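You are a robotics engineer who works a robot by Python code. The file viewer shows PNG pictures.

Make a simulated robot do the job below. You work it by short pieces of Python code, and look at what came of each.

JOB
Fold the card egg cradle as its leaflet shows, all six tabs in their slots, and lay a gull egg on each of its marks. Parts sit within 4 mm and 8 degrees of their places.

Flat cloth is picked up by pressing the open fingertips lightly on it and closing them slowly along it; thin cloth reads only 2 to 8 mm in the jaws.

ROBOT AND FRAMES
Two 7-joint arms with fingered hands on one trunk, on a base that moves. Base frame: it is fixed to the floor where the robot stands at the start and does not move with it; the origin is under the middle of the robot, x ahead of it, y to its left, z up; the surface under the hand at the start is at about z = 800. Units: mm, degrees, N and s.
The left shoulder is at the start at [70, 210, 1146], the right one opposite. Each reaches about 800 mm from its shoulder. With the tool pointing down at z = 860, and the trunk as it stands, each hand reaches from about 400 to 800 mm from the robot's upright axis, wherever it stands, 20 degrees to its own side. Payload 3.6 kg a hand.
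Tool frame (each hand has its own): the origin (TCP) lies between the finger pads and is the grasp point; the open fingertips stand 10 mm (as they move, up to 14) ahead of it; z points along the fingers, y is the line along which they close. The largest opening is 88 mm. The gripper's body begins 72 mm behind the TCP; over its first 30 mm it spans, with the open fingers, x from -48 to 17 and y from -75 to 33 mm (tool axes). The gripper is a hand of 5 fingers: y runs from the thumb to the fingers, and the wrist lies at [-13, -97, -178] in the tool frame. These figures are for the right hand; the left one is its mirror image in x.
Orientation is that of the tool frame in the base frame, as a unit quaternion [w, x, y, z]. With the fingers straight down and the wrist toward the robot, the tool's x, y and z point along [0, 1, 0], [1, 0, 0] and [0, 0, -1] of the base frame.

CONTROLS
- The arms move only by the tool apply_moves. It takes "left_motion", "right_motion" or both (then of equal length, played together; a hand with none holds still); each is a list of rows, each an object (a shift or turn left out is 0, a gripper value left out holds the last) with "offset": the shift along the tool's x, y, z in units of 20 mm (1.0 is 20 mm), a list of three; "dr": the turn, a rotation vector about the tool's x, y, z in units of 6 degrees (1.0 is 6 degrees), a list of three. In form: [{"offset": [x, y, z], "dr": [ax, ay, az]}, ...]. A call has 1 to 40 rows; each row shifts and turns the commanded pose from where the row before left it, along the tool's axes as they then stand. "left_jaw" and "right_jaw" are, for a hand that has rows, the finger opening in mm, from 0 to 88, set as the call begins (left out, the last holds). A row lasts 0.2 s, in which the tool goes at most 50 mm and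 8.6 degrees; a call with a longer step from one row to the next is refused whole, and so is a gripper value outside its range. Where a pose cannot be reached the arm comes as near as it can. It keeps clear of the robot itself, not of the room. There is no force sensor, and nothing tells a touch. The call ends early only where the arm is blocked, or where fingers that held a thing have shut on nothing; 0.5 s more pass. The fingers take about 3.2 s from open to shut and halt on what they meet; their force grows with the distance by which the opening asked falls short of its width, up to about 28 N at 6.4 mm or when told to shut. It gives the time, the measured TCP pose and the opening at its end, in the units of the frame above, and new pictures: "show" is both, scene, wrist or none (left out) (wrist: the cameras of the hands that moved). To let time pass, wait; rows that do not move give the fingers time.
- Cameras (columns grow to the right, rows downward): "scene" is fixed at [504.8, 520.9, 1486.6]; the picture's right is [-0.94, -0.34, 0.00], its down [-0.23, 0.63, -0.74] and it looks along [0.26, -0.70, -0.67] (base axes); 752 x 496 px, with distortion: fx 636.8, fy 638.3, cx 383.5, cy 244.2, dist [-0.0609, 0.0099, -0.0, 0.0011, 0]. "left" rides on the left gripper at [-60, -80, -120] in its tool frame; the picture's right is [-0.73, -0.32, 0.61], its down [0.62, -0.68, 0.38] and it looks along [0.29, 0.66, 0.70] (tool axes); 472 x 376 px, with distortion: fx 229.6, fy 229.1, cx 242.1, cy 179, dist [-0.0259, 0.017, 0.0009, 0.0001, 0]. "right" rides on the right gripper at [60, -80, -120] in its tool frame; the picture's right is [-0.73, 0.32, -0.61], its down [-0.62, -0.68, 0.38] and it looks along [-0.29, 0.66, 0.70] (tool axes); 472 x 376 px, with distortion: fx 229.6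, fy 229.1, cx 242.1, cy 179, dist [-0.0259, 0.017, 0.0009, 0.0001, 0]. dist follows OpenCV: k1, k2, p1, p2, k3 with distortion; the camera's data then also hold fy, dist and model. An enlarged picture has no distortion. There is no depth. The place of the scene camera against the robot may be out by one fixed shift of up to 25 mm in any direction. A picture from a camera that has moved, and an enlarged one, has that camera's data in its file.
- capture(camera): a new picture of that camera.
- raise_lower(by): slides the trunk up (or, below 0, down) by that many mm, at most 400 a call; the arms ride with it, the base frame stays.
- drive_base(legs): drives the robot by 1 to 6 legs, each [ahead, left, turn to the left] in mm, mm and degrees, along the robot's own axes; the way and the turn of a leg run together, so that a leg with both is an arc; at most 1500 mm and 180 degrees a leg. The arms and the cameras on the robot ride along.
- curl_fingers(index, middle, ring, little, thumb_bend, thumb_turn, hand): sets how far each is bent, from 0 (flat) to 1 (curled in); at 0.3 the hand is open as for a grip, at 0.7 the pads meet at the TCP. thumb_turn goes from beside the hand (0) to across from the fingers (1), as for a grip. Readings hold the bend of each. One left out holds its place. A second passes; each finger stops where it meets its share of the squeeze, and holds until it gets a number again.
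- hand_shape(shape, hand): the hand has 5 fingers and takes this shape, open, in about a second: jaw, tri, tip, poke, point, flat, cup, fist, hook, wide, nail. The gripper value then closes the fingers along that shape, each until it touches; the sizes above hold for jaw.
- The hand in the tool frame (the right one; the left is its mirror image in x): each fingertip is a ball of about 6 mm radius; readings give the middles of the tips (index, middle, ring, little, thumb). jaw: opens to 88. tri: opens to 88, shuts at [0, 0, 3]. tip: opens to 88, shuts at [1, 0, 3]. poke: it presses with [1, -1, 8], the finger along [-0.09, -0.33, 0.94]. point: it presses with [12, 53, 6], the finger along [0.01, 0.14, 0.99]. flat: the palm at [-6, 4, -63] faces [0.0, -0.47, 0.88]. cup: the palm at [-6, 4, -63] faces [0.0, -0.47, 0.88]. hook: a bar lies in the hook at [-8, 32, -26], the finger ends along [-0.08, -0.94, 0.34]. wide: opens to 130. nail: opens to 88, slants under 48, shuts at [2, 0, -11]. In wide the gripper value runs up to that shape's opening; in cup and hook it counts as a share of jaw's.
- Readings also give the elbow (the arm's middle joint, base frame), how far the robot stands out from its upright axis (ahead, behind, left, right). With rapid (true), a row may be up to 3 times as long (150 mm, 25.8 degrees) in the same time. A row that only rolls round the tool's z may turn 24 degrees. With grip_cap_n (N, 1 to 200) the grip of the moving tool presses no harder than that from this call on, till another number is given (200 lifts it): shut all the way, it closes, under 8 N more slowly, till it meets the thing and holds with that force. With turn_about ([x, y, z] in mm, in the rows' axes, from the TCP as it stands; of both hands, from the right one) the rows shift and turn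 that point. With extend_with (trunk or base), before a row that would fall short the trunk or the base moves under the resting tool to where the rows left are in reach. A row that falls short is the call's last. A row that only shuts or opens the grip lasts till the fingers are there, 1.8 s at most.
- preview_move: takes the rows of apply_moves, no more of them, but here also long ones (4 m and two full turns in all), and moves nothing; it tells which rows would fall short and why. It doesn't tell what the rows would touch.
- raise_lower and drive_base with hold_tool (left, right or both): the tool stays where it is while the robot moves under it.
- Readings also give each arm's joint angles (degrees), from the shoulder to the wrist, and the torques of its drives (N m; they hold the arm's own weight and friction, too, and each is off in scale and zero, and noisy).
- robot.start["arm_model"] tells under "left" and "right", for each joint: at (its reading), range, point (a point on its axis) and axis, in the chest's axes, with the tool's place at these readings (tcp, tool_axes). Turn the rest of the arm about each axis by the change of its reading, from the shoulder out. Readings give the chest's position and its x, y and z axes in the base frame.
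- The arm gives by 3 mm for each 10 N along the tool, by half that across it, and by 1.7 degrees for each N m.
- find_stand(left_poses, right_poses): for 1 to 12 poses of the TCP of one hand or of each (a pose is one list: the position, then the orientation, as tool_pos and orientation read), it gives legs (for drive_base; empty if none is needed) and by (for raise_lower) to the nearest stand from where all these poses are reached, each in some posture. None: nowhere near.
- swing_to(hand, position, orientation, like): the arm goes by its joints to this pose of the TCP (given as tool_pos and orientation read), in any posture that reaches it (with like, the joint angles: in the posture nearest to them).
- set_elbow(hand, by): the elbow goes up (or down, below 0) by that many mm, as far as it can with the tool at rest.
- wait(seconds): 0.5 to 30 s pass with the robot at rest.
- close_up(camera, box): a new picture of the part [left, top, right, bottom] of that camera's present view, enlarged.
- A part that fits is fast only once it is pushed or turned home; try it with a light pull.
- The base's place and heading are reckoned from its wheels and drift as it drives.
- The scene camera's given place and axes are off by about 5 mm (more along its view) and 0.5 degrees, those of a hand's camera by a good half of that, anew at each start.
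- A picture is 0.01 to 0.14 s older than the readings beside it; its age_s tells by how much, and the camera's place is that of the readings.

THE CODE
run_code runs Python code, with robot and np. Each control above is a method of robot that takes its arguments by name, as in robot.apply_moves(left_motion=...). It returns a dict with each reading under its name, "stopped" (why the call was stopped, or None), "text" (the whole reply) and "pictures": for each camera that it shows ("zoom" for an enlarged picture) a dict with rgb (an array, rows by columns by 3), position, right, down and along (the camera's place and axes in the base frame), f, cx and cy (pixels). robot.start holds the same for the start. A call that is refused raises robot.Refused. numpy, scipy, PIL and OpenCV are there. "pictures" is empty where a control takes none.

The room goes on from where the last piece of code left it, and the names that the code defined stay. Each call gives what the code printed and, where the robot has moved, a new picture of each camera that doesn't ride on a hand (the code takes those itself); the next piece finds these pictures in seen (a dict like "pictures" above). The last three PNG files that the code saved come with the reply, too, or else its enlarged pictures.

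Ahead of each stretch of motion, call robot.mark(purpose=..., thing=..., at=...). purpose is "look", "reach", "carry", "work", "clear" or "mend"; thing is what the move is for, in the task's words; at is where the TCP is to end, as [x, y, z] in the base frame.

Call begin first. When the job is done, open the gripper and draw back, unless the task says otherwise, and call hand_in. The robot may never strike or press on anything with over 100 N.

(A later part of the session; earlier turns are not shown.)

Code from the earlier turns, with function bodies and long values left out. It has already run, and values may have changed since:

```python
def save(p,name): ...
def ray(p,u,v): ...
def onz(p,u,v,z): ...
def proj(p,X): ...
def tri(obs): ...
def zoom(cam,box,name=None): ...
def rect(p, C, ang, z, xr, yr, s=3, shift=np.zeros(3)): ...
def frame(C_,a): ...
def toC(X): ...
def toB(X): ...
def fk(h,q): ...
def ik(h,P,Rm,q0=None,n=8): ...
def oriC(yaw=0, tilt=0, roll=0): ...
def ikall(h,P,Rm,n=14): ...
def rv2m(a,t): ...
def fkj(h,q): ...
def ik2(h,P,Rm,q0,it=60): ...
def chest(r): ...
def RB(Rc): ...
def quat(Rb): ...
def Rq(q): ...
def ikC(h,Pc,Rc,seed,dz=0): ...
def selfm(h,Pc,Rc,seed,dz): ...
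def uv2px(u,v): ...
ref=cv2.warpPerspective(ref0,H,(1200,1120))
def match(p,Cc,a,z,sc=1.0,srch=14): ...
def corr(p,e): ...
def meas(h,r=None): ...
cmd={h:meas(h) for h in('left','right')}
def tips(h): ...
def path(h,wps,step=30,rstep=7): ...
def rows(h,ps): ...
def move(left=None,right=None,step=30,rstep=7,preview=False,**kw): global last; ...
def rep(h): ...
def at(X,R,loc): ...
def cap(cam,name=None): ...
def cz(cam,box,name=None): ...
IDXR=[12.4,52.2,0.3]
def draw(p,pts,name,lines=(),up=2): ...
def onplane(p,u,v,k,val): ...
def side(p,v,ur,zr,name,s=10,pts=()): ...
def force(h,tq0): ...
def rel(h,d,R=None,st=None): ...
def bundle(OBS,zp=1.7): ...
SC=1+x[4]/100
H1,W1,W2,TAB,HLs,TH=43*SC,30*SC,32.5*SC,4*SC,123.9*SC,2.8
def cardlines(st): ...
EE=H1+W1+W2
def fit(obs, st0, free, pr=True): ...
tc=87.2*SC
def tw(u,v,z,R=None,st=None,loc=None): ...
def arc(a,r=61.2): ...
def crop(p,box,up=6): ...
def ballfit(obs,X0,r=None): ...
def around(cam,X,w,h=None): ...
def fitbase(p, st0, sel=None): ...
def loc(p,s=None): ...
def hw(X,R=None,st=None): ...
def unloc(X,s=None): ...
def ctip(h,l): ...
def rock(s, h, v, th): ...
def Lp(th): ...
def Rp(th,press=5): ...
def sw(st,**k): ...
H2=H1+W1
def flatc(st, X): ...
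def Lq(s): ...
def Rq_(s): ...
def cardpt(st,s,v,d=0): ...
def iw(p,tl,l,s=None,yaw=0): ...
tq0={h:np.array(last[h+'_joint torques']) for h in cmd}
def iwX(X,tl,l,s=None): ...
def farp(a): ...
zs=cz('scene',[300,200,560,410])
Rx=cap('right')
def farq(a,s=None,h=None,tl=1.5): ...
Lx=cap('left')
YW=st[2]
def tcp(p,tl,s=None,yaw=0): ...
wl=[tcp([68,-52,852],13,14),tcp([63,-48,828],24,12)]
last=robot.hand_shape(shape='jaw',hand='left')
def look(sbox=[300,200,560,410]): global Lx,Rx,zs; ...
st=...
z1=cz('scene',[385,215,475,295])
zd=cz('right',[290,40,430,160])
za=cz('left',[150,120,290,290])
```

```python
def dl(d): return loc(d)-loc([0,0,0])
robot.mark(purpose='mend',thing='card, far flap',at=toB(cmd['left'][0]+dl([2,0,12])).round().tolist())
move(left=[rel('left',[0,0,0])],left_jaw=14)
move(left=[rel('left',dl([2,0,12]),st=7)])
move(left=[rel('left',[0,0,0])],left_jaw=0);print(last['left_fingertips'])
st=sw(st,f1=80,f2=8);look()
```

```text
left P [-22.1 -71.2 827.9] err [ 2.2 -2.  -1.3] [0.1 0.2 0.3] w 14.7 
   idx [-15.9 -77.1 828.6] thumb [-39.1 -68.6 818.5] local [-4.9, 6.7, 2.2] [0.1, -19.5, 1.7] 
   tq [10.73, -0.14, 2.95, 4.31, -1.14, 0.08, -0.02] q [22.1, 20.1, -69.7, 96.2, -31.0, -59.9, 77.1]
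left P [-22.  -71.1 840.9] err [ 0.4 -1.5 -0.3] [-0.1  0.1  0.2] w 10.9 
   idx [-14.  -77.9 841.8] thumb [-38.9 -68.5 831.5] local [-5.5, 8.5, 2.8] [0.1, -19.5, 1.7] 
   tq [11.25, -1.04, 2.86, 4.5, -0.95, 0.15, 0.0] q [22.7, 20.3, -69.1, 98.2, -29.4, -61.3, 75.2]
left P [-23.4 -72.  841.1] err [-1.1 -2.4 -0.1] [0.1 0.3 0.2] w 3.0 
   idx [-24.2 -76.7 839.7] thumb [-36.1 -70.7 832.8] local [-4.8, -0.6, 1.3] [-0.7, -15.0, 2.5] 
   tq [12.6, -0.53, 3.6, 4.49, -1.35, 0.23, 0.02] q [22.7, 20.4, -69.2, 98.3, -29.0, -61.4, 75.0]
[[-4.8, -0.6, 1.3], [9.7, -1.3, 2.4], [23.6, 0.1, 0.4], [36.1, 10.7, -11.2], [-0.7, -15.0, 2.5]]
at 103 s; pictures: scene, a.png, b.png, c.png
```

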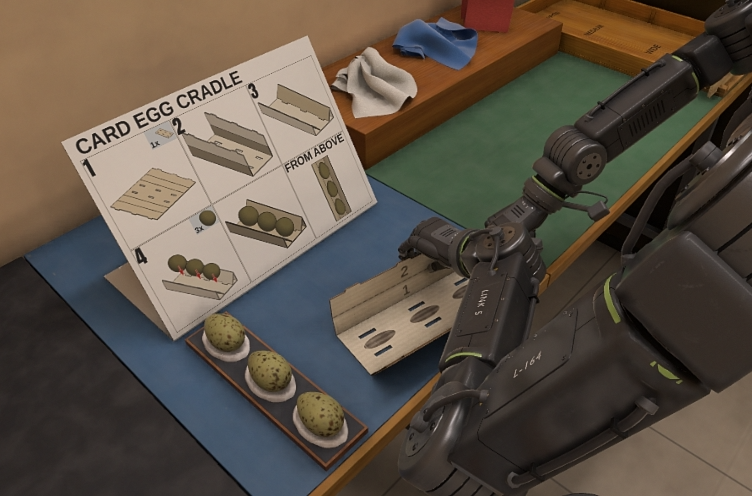

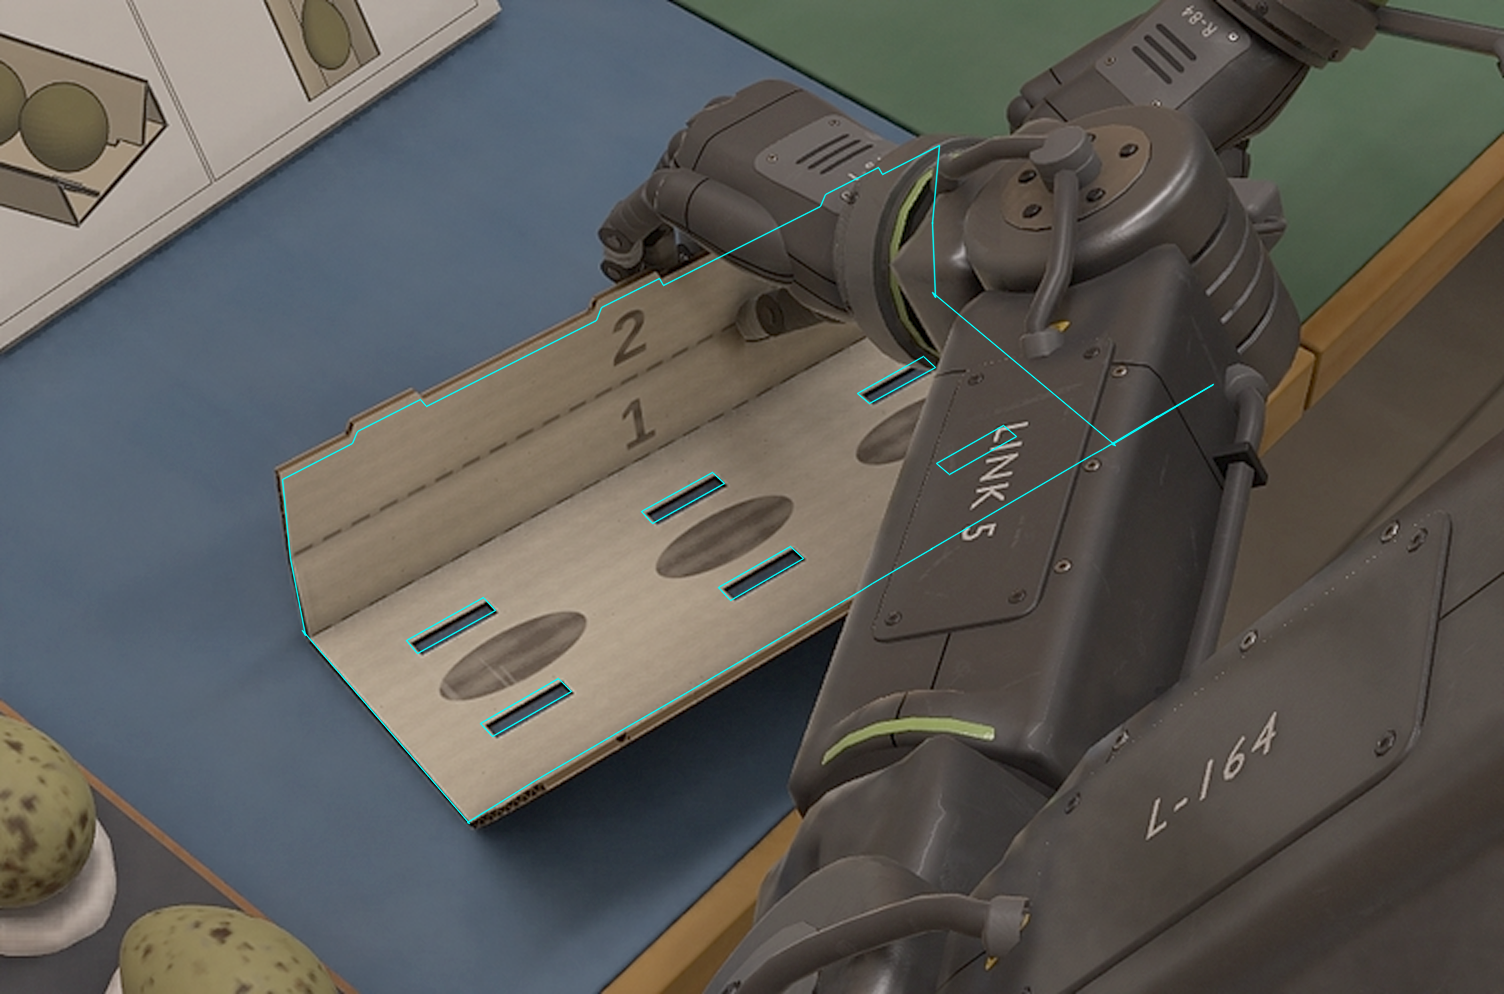

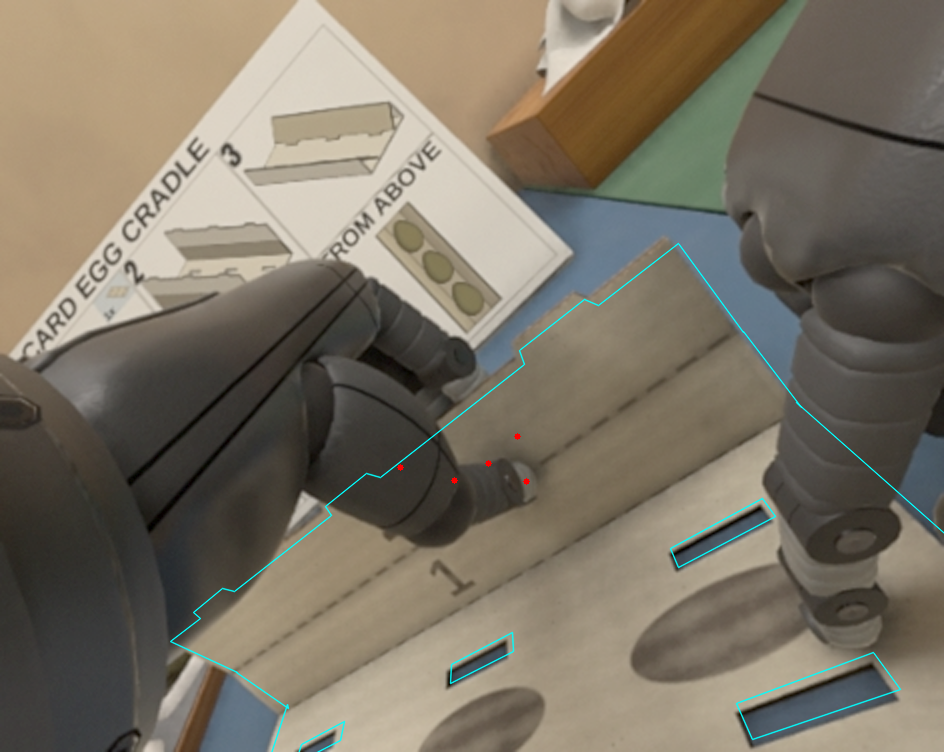

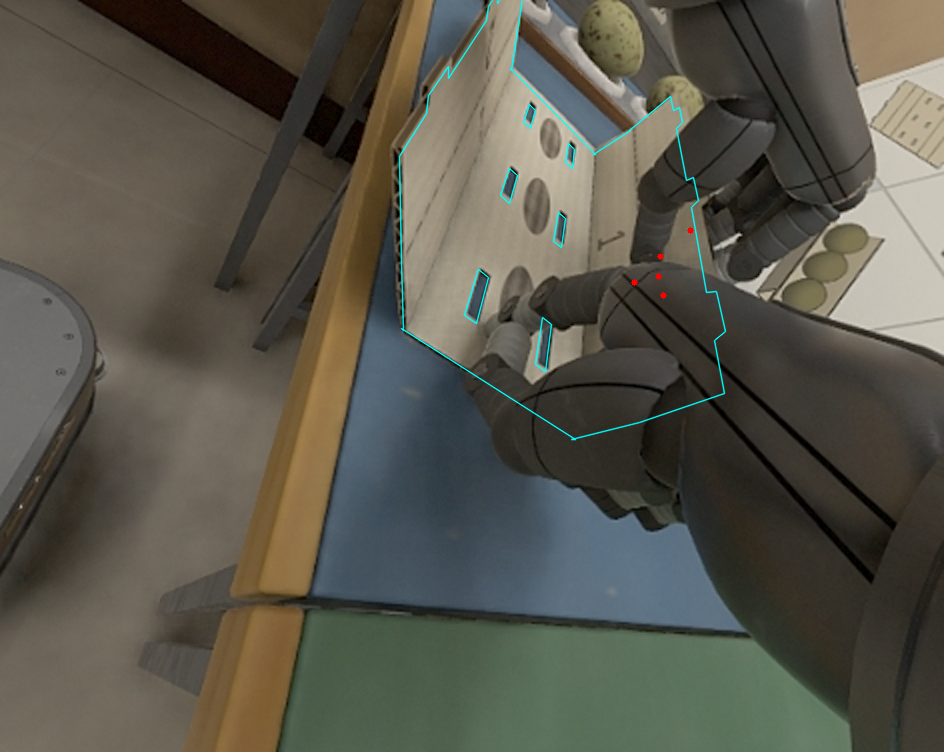

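```python
tq0['left']=np.array(last['left_joint torques']);P0=cmd['left'][0].copy()
def arcw(a,pr,tl=24):
    R=oriC(YW,tl);a=np.radians(a);d=dl([W1*(np.cos(a)-np.cos(np.radians(80))),0,W1*(np.sin(a)-np.sin(np.radians(80)))-pr])
    return (at(P0+oriC(YW,24)@[0,-9,6]+d,R,[0,-9,6]),R)
wl=[arcw(79,2.5),arcw(76,4.5),arcw(70,5),arcw(63,5),arcw(56,5),arcw(50,5)]
robot.mark(purpose='work',thing='card, far fold 2',at=toB(wl[-1][0]).round().tolist())
move(left=wl);print(last['left_fingertips'],force('left',tq0['left']))
st=sw(st,f1=50,f2=30);look()
```

```text
left P [ -8.8 -75.1 832.9] err [-0.4 -2.7  3.4] [ 0.1  0.4 -0.4] w 0.0 
   idx [-10.3 -79.7 829.9] thumb [-19.5 -73.  826. ] local [-4.8, -1.9, 2.4] [0.3, -12.8, 1.9] 
   tq [11.0, 0.5, 3.47, 0.37, -1.03, -0.12, 0.04] q [24.7, 19.1, -69.7, 94.1, -28.0, -58.9, 75.9]
[[-4.8, -1.9, 2.4], [9.3, -1.6, 2.7], [21.6, -0.5, 0.5], [36.1, 10.7, -11.2], [0.3, -12.8, 1.9]] [  8.3  -1.5 -10.5]
at 105 s; pictures: scene, a.png, b.png, c.png
```

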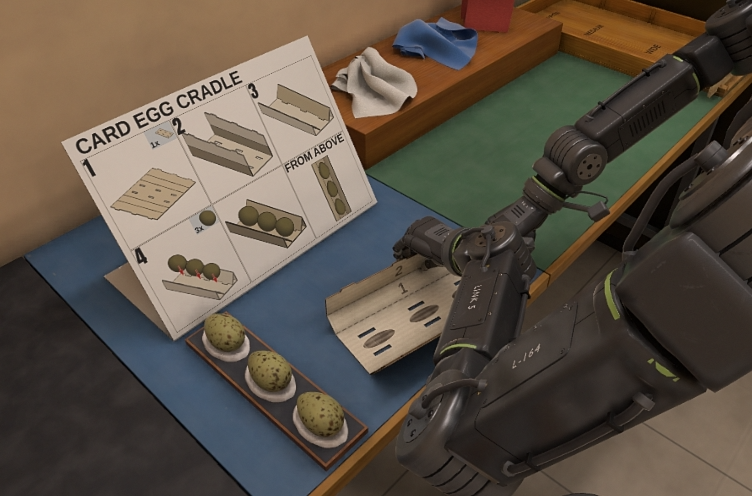

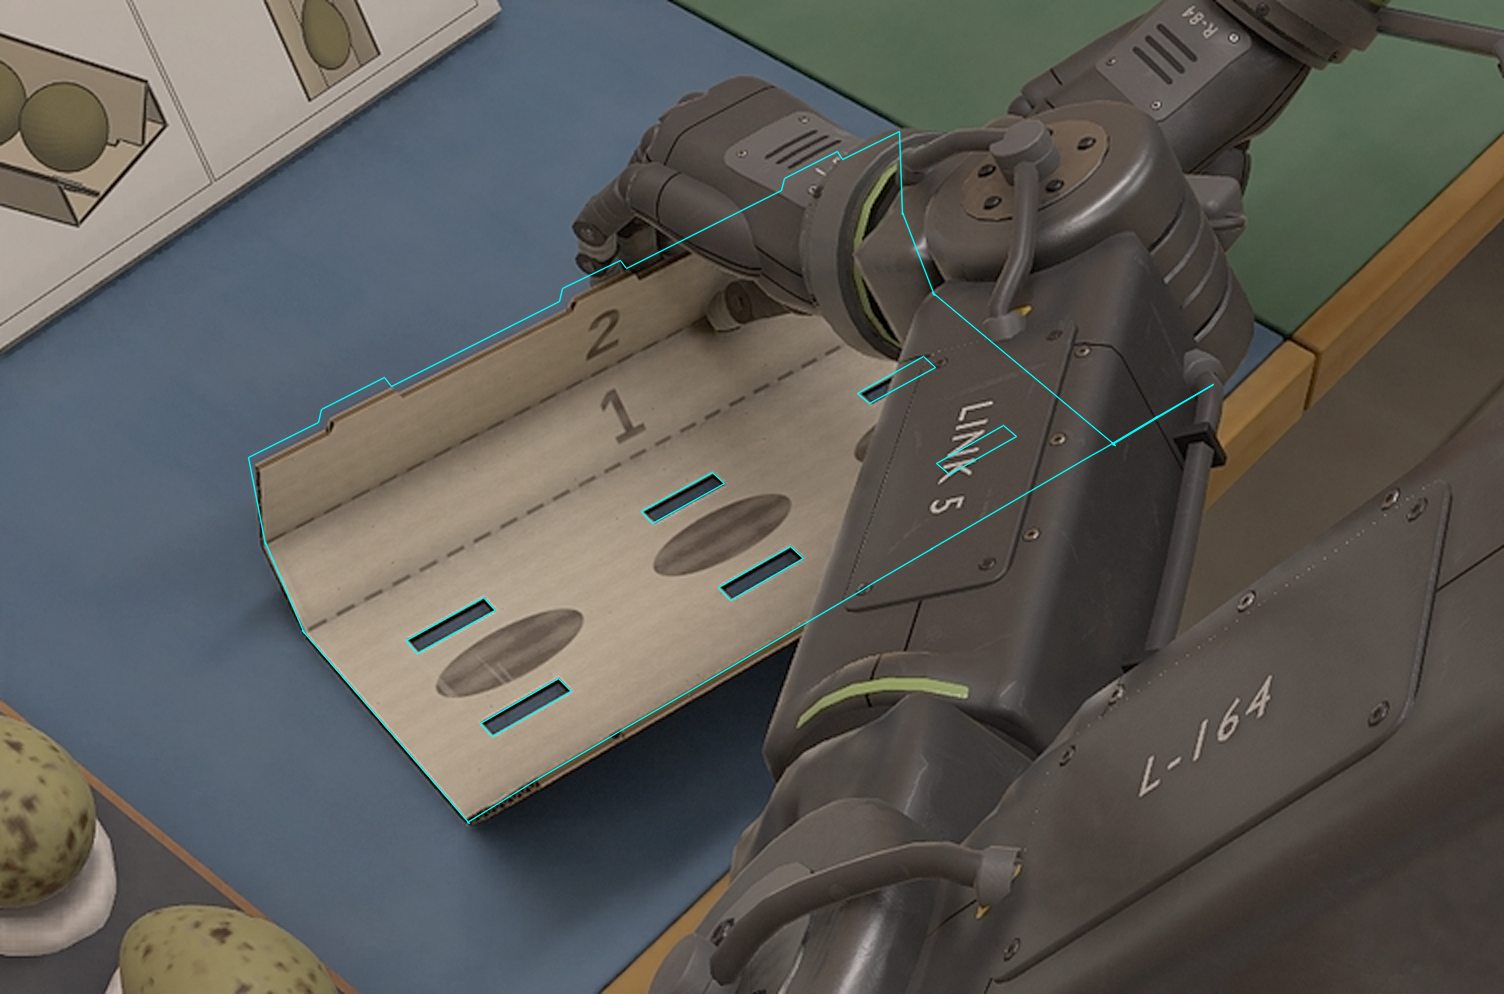

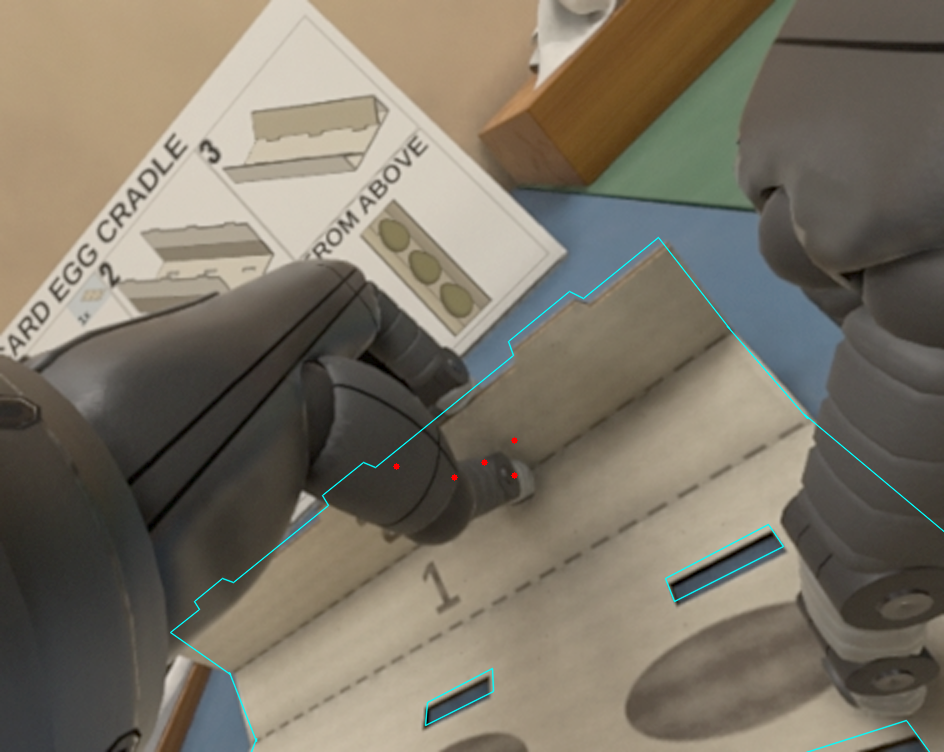

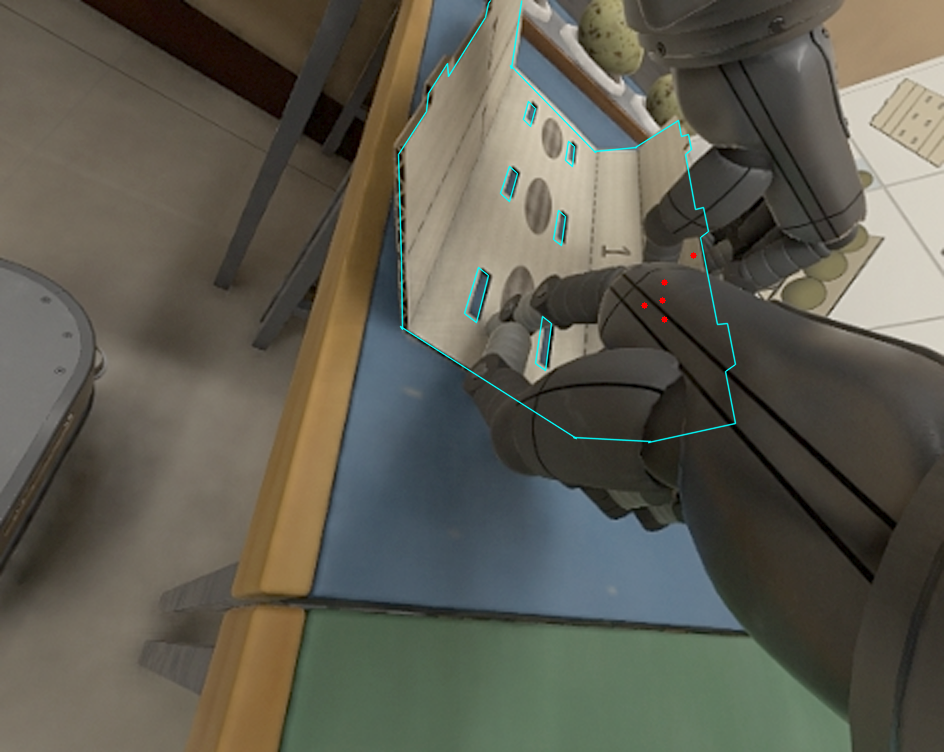

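```python
wl=[arcw(44,5,25),arcw(38,5,26),arcw(32,5,27),arcw(26,5,28)]
robot.mark(purpose='work',thing='card, far fold 2',at=toB(wl[-1][0]).round().tolist())
move(left=wl);print(last['left_fingertips'],force('left',tq0['left']))
st=sw(st,f1=26,f2=64);look()
```

```text
left P [ -4.2 -75.6 825.6] err [-2.8 -1.8  5.7] [-0.   0.6 -0.3] w 0.0 
   idx [ -5.4 -79.1 823.4] thumb [-12.9 -74.1 818.8] local [-3.6, -1.6, 1.7] [0.1, -11.0, 1.9] 
   tq [10.32, 1.62, 3.57, -1.27, -0.51, -0.64, -0.07] q [23.4, 18.2, -69.8, 90.4, -35.4, -55.6, 80.9]
[[-3.6, -1.6, 1.7], [10.5, -1.1, 3.2], [22.2, 1.7, 0.7], [36.1, 10.7, -11.2], [0.1, -11.0, 1.9]] [  8.9   0.5 -13.6]
at 107 s; pictures: scene, a.png, b.png, c.png
```

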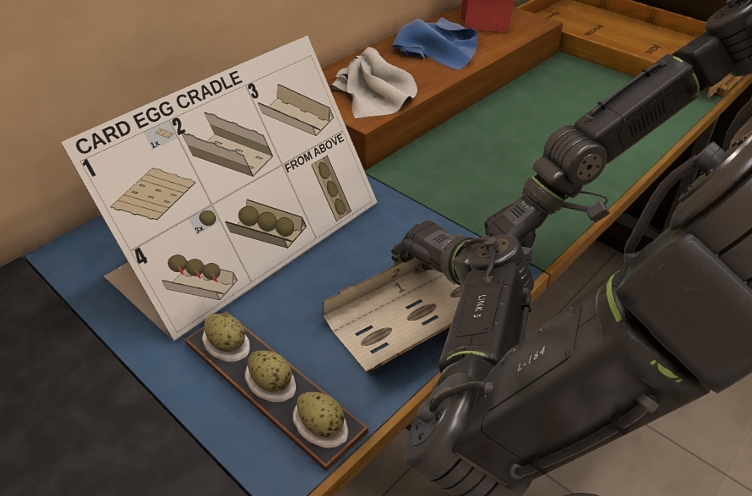

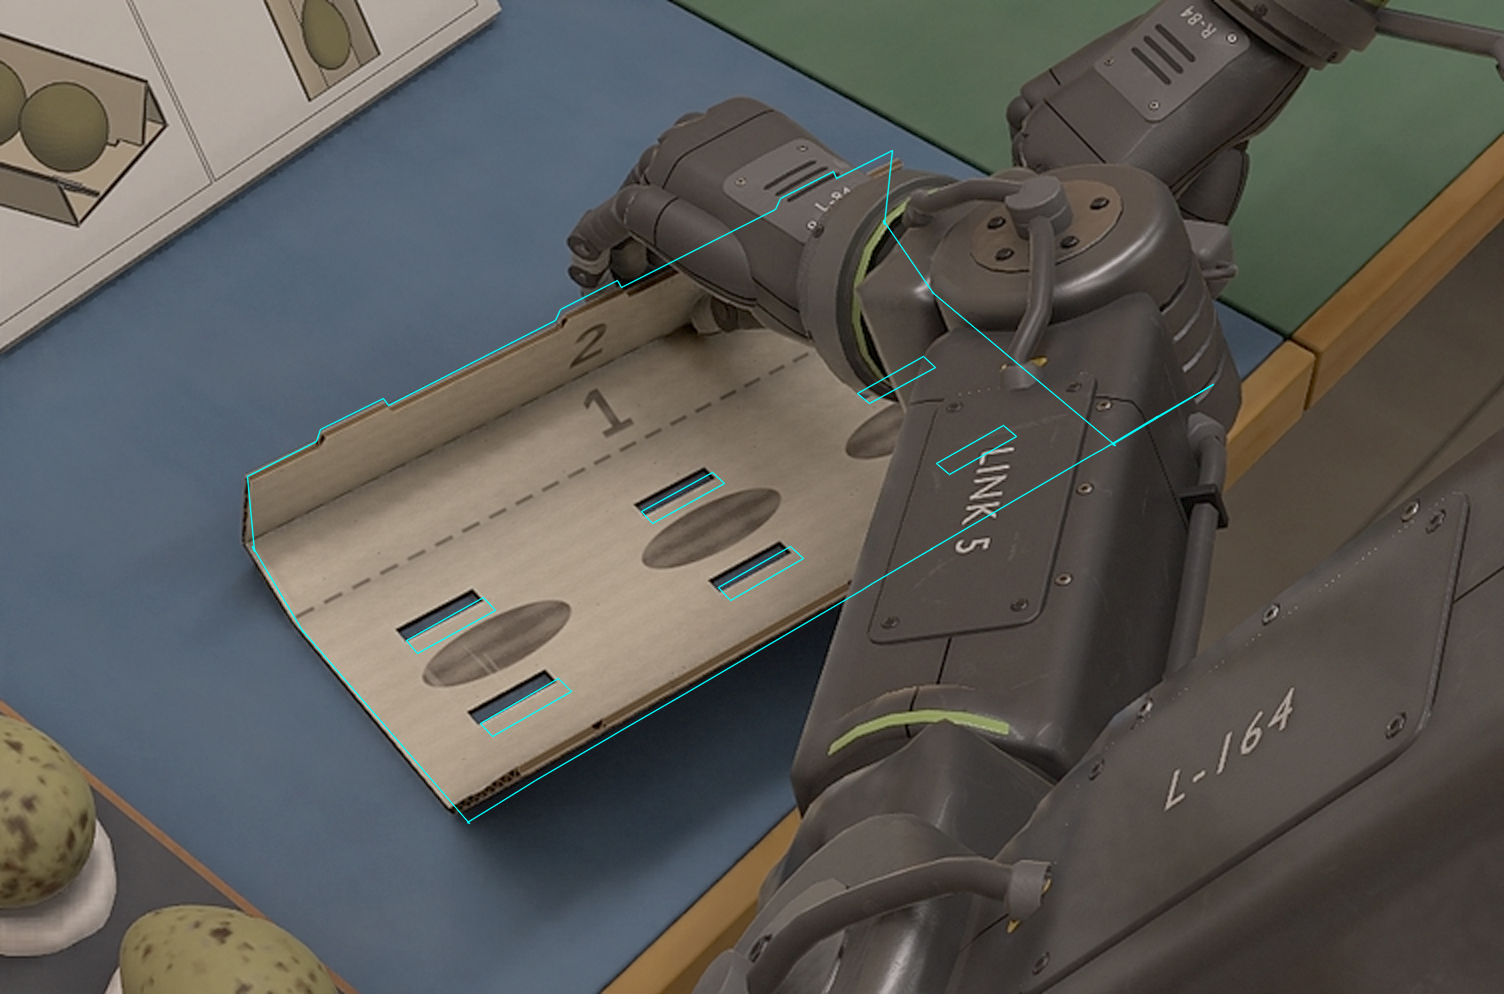

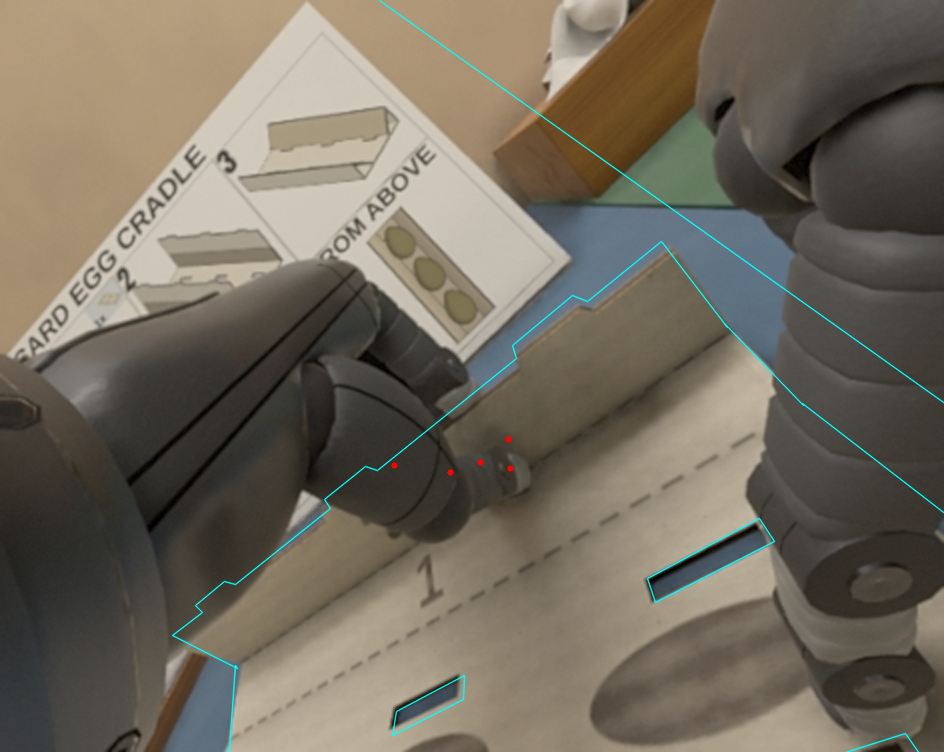

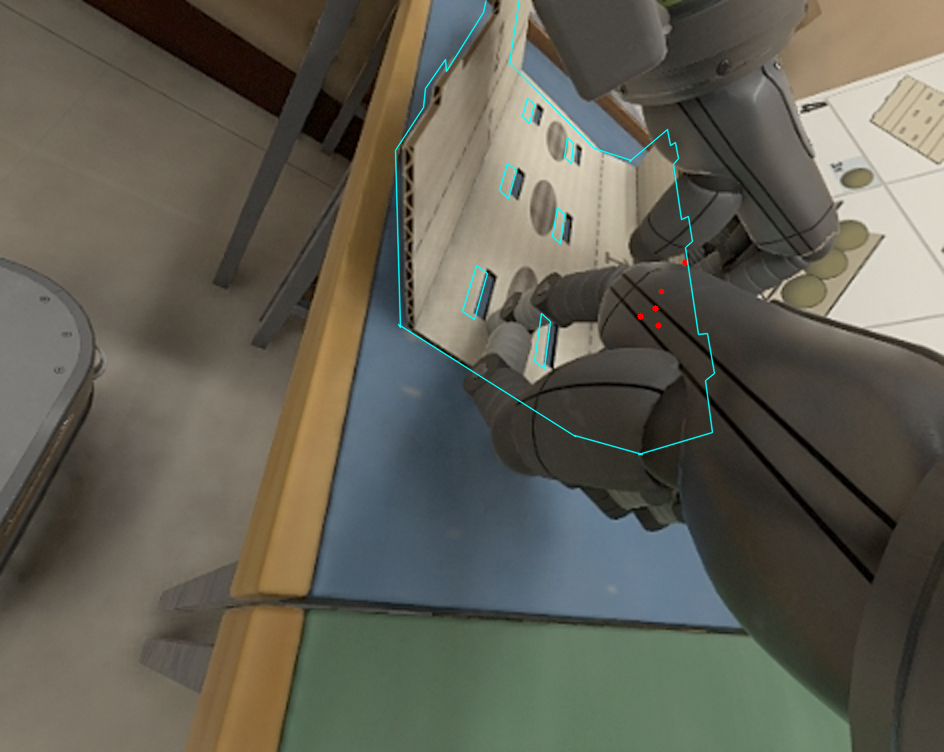

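```python
THJ=[0,-36.5,2.6]
wl=[arcw(30,3,27),arcw(38,1,26),arcw(46,0,25),arcw(54,0,24),arcw(60,-3,24),iw([38,-52,855],22,THJ,18),iw([44,-54,877],20,THJ,16)]
robot.mark(purpose='reach',thing='card, far flap edge',at=toB(wl[-1][0]).round().tolist())
move(left=wl,left_jaw=60,grip_cap_n=200);print(last['left_fingertips'])
st=sw(st,u=-66,yaw=-12,f1=60,f2=28);look();rep('right')
```

```text
left P [ -4.9 -82.2 891.6] err [-0.8 -1.8 -0.3] [ 0.3 -0.2  0.2] w 58.9 
   idx [ 28.7 -92.3 901.2] thumb [-39.  -77.5 876.6] local [-4.9, 35.9, 2.9] [-0.5, -37.5, 2.2] 
   tq [12.22, -1.24, 3.03, 4.51, -0.72, 0.2, -0.01] q [28.9, 18.6, -66.9, 103.2, -16.9, -69.4, 66.1]
[[-4.9, 35.9, 2.9], [9.0, 36.0, 3.9], [23.1, 36.2, 0.5], [36.1, 38.0, -10.9], [-0.5, -37.5, 2.2]]
right P [-105.3 -165.4  804.7] err [1.1 4.2 5.4] [ 1.6 -0.3 -0.3] w 80.5 
   idx [ -97.9 -111.7  807.3] thumb [-109.2 -136.2  828. ] local [12.4, 52.8, -1.1] [14.3, 26.4, -22.5] 
   tq [5.48, 3.2, 0.34, 0.15, -0.1, -1.54, -0.28] q [54.5, 48.0, -101.0, 103.1, 58.8, -23.0, -5.6]
at 109 s; pictures: scene, a.png, b.png, c.png
```

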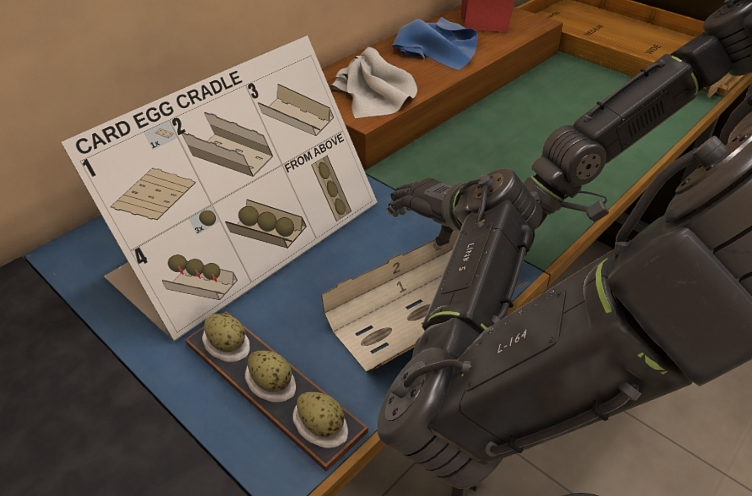

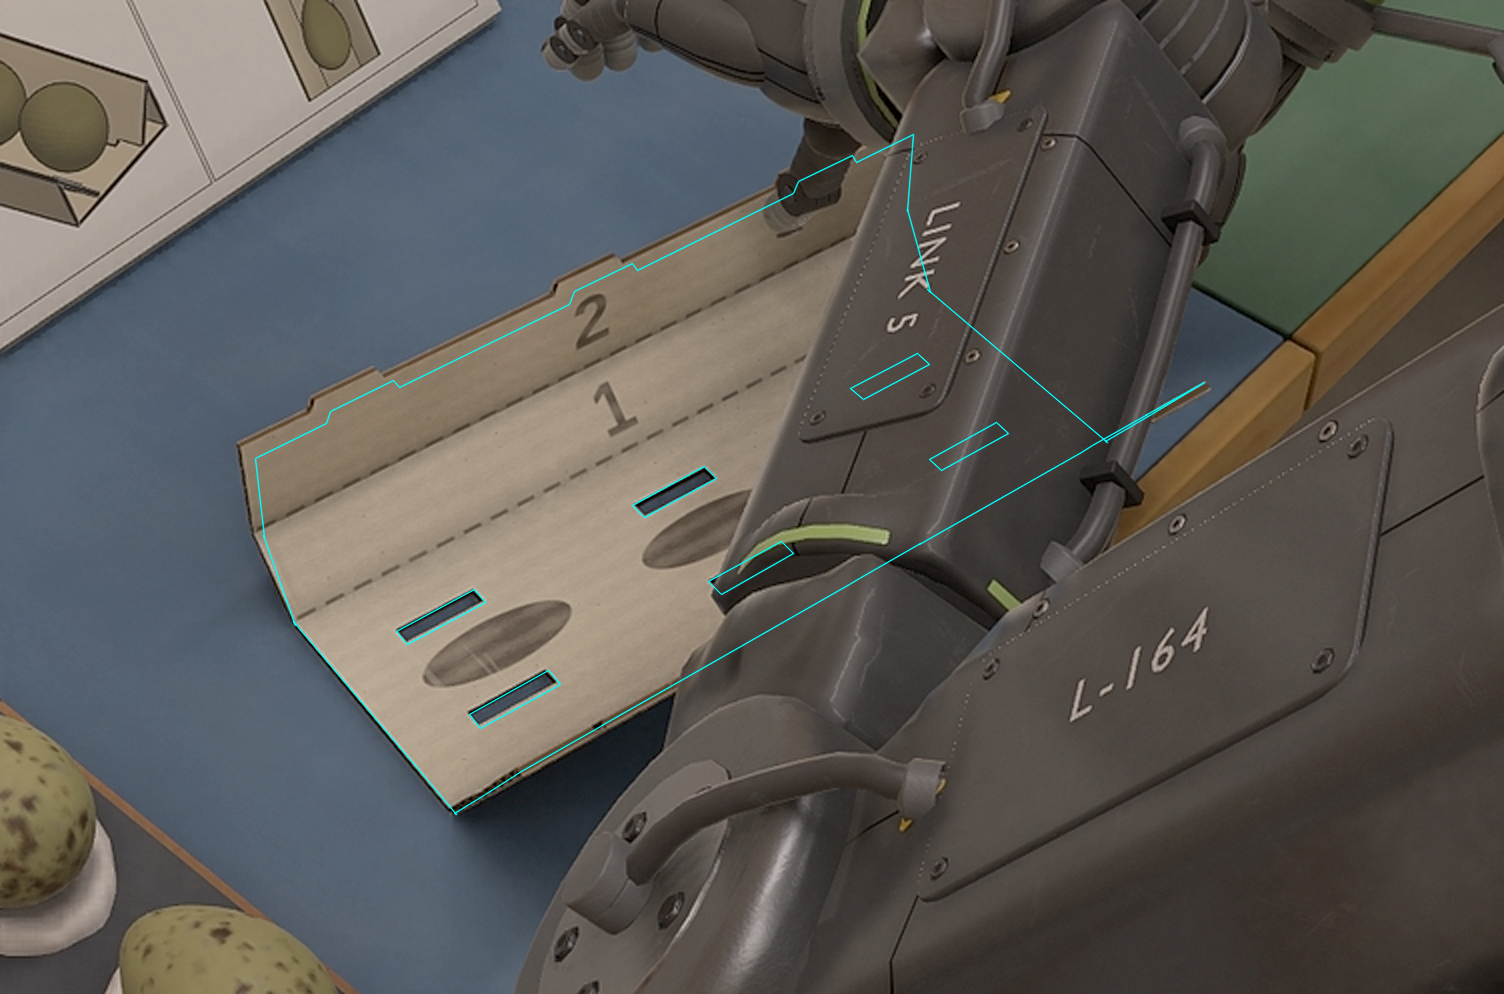

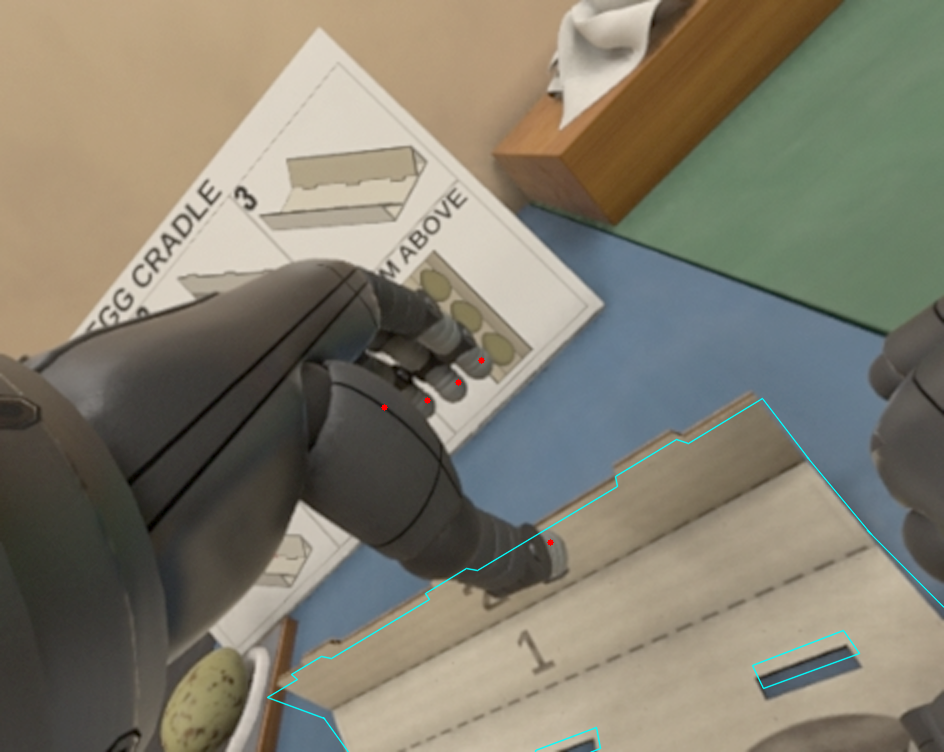

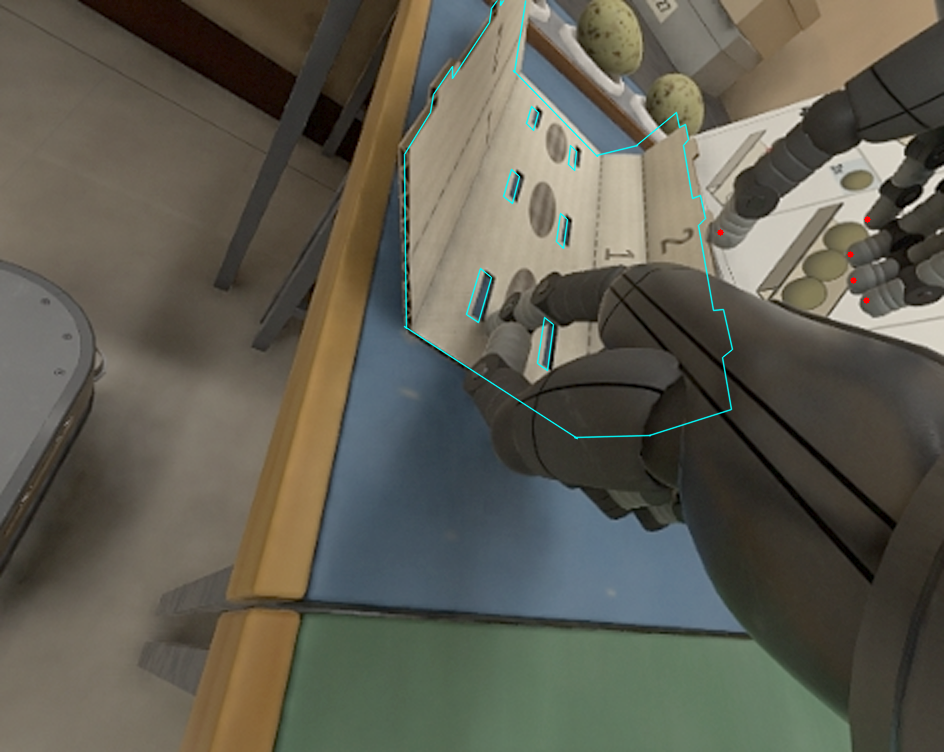

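```python
z1=cz('scene',[310,265,420,380]);draw(z1,[],'a.png',up=2)
zd=cz('right',[330,70,440,170]);draw(zd,tips('left'),'b.png')
z2=around('scene',ctip('left',THJ),70);draw(z2,[ctip('left',THJ)],'c.png',up=1.5)
```

```text
at 109 s; pictures: a.png, b.png, c.png
```

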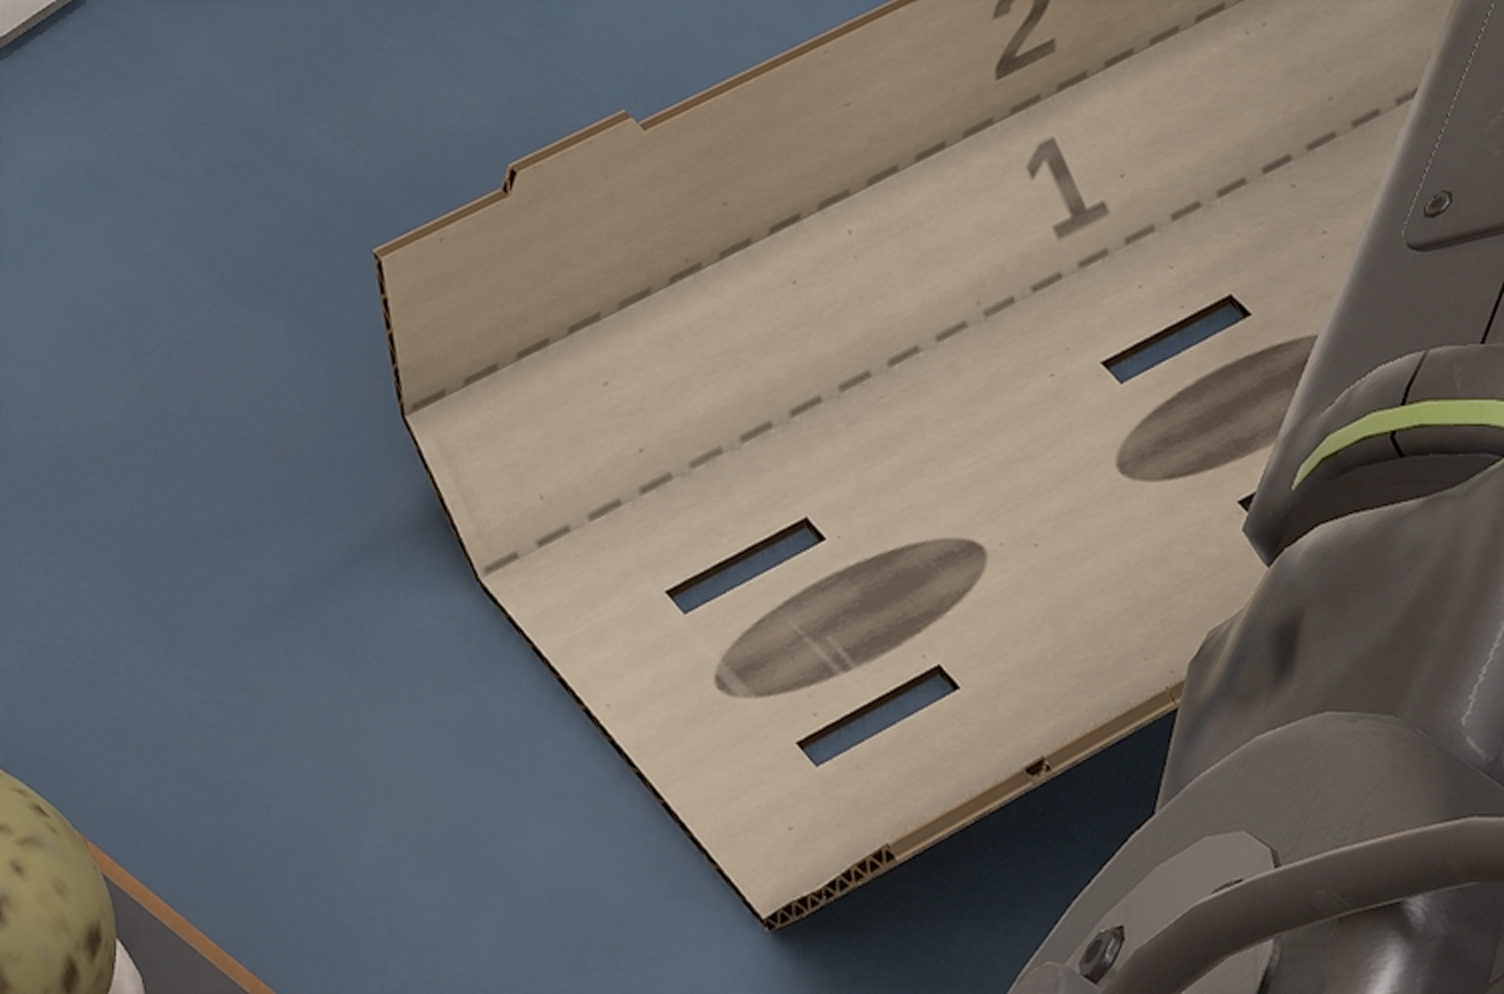

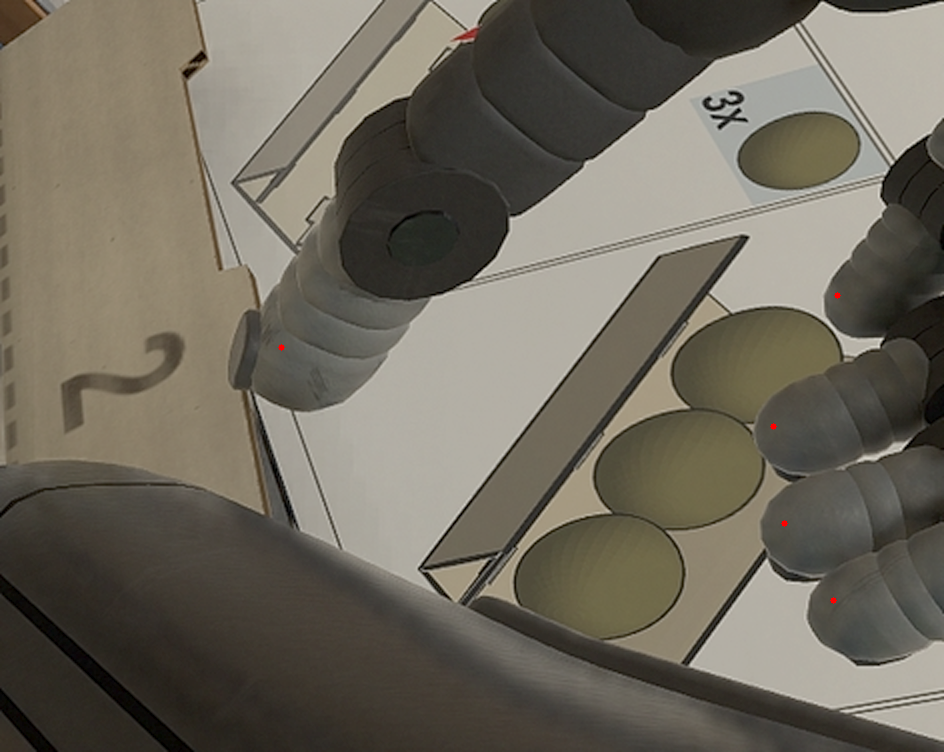

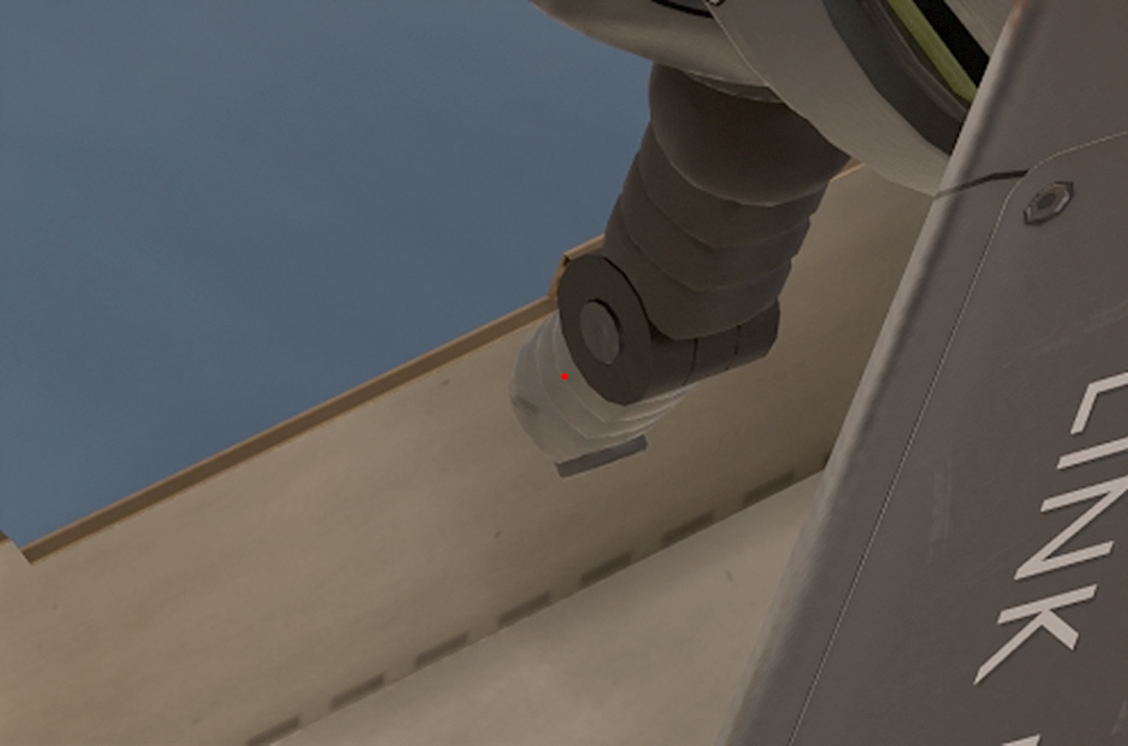

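```python
o1=[(z1,666/2,592/2,22*SC,tc+14*SC),(z1,817/2,767/2,-22*SC,tc+14*SC),(z1,960/2,686/2,-22*SC,tc-14*SC),(z1,1100/2,363/2,22*SC,14*SC),(z1,1232/2,294/2,22*SC,-14*SC),(z1,1252/2,314/2,16*SC,-14*SC),(z1,686/2,614/2,16*SC,tc+14*SC),(z1,795/2,744/2,-16*SC,tc+14*SC)]
st=fit(o1,st,[0,1,2])
def endpt(p,u,v,vv=None):
    vv=HLs if vv is None else vv;o,d=ray(p,u,v);o2=unloc(toC(o));d2=unloc(toC(o+d))-o2;return o2+d2*(vv-o2[1])/d2[1]
for n,(u,v) in {'n1 top':(766,917),'n1 bot':(769,932),'f1 top':(484,576),'f1 bot':(480,583),'f2 top':(408,415),'f2 bot':(401,414),'fe top':(381,257),'fe bot':(372,250),'ne top':(891,843),'ne bot':(897,861)}.items(): print(n,endpt(z1,u/2,v/2))
print(unloc(ctip('left',THJ)))
a=endpt(z2,598/1.5,330/1.5,unloc(ctip('left',THJ))[1]+8.5);b=endpt(z2,580/1.5,392/1.5,unloc(ctip('left',THJ))[1]);print(a,b)
print(np.round(ref[:,420:540,0].mean(1)[384:408]),140-np.arange(384,408)/4)
```

```text
st [-66.3 -13.7 -12.5  58.5   0.   60.   28.    0.    0. ] cam [ 0. -0. -0.] res [-0.3 -0.2 -0.1  0.2  0.5  0.4 -0.1 -0.1  0.  -0.2  0.3 -0.  -0.3  0.
  0.  -0.1]
n1 top [-42.5 126.  802.9]
n1 bot [-43.2 126.  799.9]
f1 top [ 41.1 126.  803. ]
f1 bot [ 42.7 126.  799.7]
f2 top [ 63.1 126.  822.3]
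f2 bot [ 65.5 126.  820.3]
fe top [ 67.5 126.  856.1]
fe bot [ 70.4 126.  855.2]
ne top [-76.9 126.  857.9]
ne bot [-78.4 126.  855.3]
[ 41.8 -53.9 877. ]
[ 28.  -45.4 897.1] [ 39.5 -53.9 876.9]
[165. 155. 141. 126. 117. 117. 126. 138. 149. 155. 156. 154. 153. 154.
 157. 159. 160. 162. 163. 164. 165. 166. 166. 167.] [44.  43.8 43.5 43.2 43.  42.8 42.5 42.2 42.  41.8 41.5 41.2 41.  40.8
 40.5 40.2 40.  39.8 39.5 39.2 39.  38.8 38.5 38.2]
at 109 s; pictures: none, as the robot has not moved
```

```python
H1,W1=42.5,30.4;H2=H1+W1;W2=EE-H2;st=sw(st,f1=44,f2=38,n1=58);YW=st[2];THJ=[0,-38.3,2.6]
def ballp(s,sg,v,r=7,n0=6):
    al=s[5]+s[6] if sg>0 else s[3]+s[4]
    if al<=180-n0: return cardpt(s,sg*EE,v,TH)+dl([sg*r*np.sin(np.radians(n0)),0,r*np.cos(np.radians(n0))])
    return cardpt(s,sg*(EE-r*np.radians(al-180+n0)),v,TH+r)
def fw(a,b,pr,tl=10,l=None,s=None): return iwX(ballp(sw(st,f1=a,f2=b),1,-54)-[0,0,pr],tl,THJ if l is None else l,s)
wl=[fw(44,38,-9,12,s=14),fw(44,38,0,s=5),fw(46,46,1.5),fw(50,54,2.5),fw(56,60,3),fw(62,66,3),fw(68,72,3),fw(74,78,3),fw(79,85,3),fw(82,92,3)]
print([unloc(w[0]+w[1]@THJ) for w in wl]);move(left=wl,preview=True)
robot.mark(purpose='work',thing='card, far fold 2',at=toB(wl[-1][0]).round().tolist())
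move(left=wl)
st=sw(st,f1=82,f2=92);look()
```

```text
[array([ 71.3, -54. , 871.4]), array([ 71.3, -54. , 862.4]), array([ 64.5, -54. , 862.2]), array([ 55.8, -54. , 861.9]), array([ 46.4, -54. , 861.1]), array([ 37.4, -54. , 859.2]), array([ 29.2, -54. , 855.7]), array([ 21.9, -54. , 851. ]), array([ 16.3, -54. , 845. ]), array([ 13.4, -54. , 839.4])]
every row is in reach
left fingertips at the last pose, as now bent (base frame): [[713.0, -192.0, 851.0], [721.0, -181.0, 851.0], [729.0, -169.0, 854.0], [736.0, -159.0, 866.0], [657.0, -147.0, 840.0]]
left P [-28.8 -79.4 848.1] err [-0.3 -2.  -0.6] [ 0.2  0.  -0.1] w 60.7 
   idx [  5.1 -92.  851.4] thumb [-65.2 -69.6 839.2] local [-4.9, 35.9, 2.9] [1.5, -38.6, 2.3] 
   tq [9.42, -0.64, 2.1, 2.98, -0.13, 0.25, 0.01] q [28.5, 19.5, -67.5, 100.2, -6.4, -67.4, 61.1]
at 113 s; pictures: scene, a.png, b.png, c.png
```

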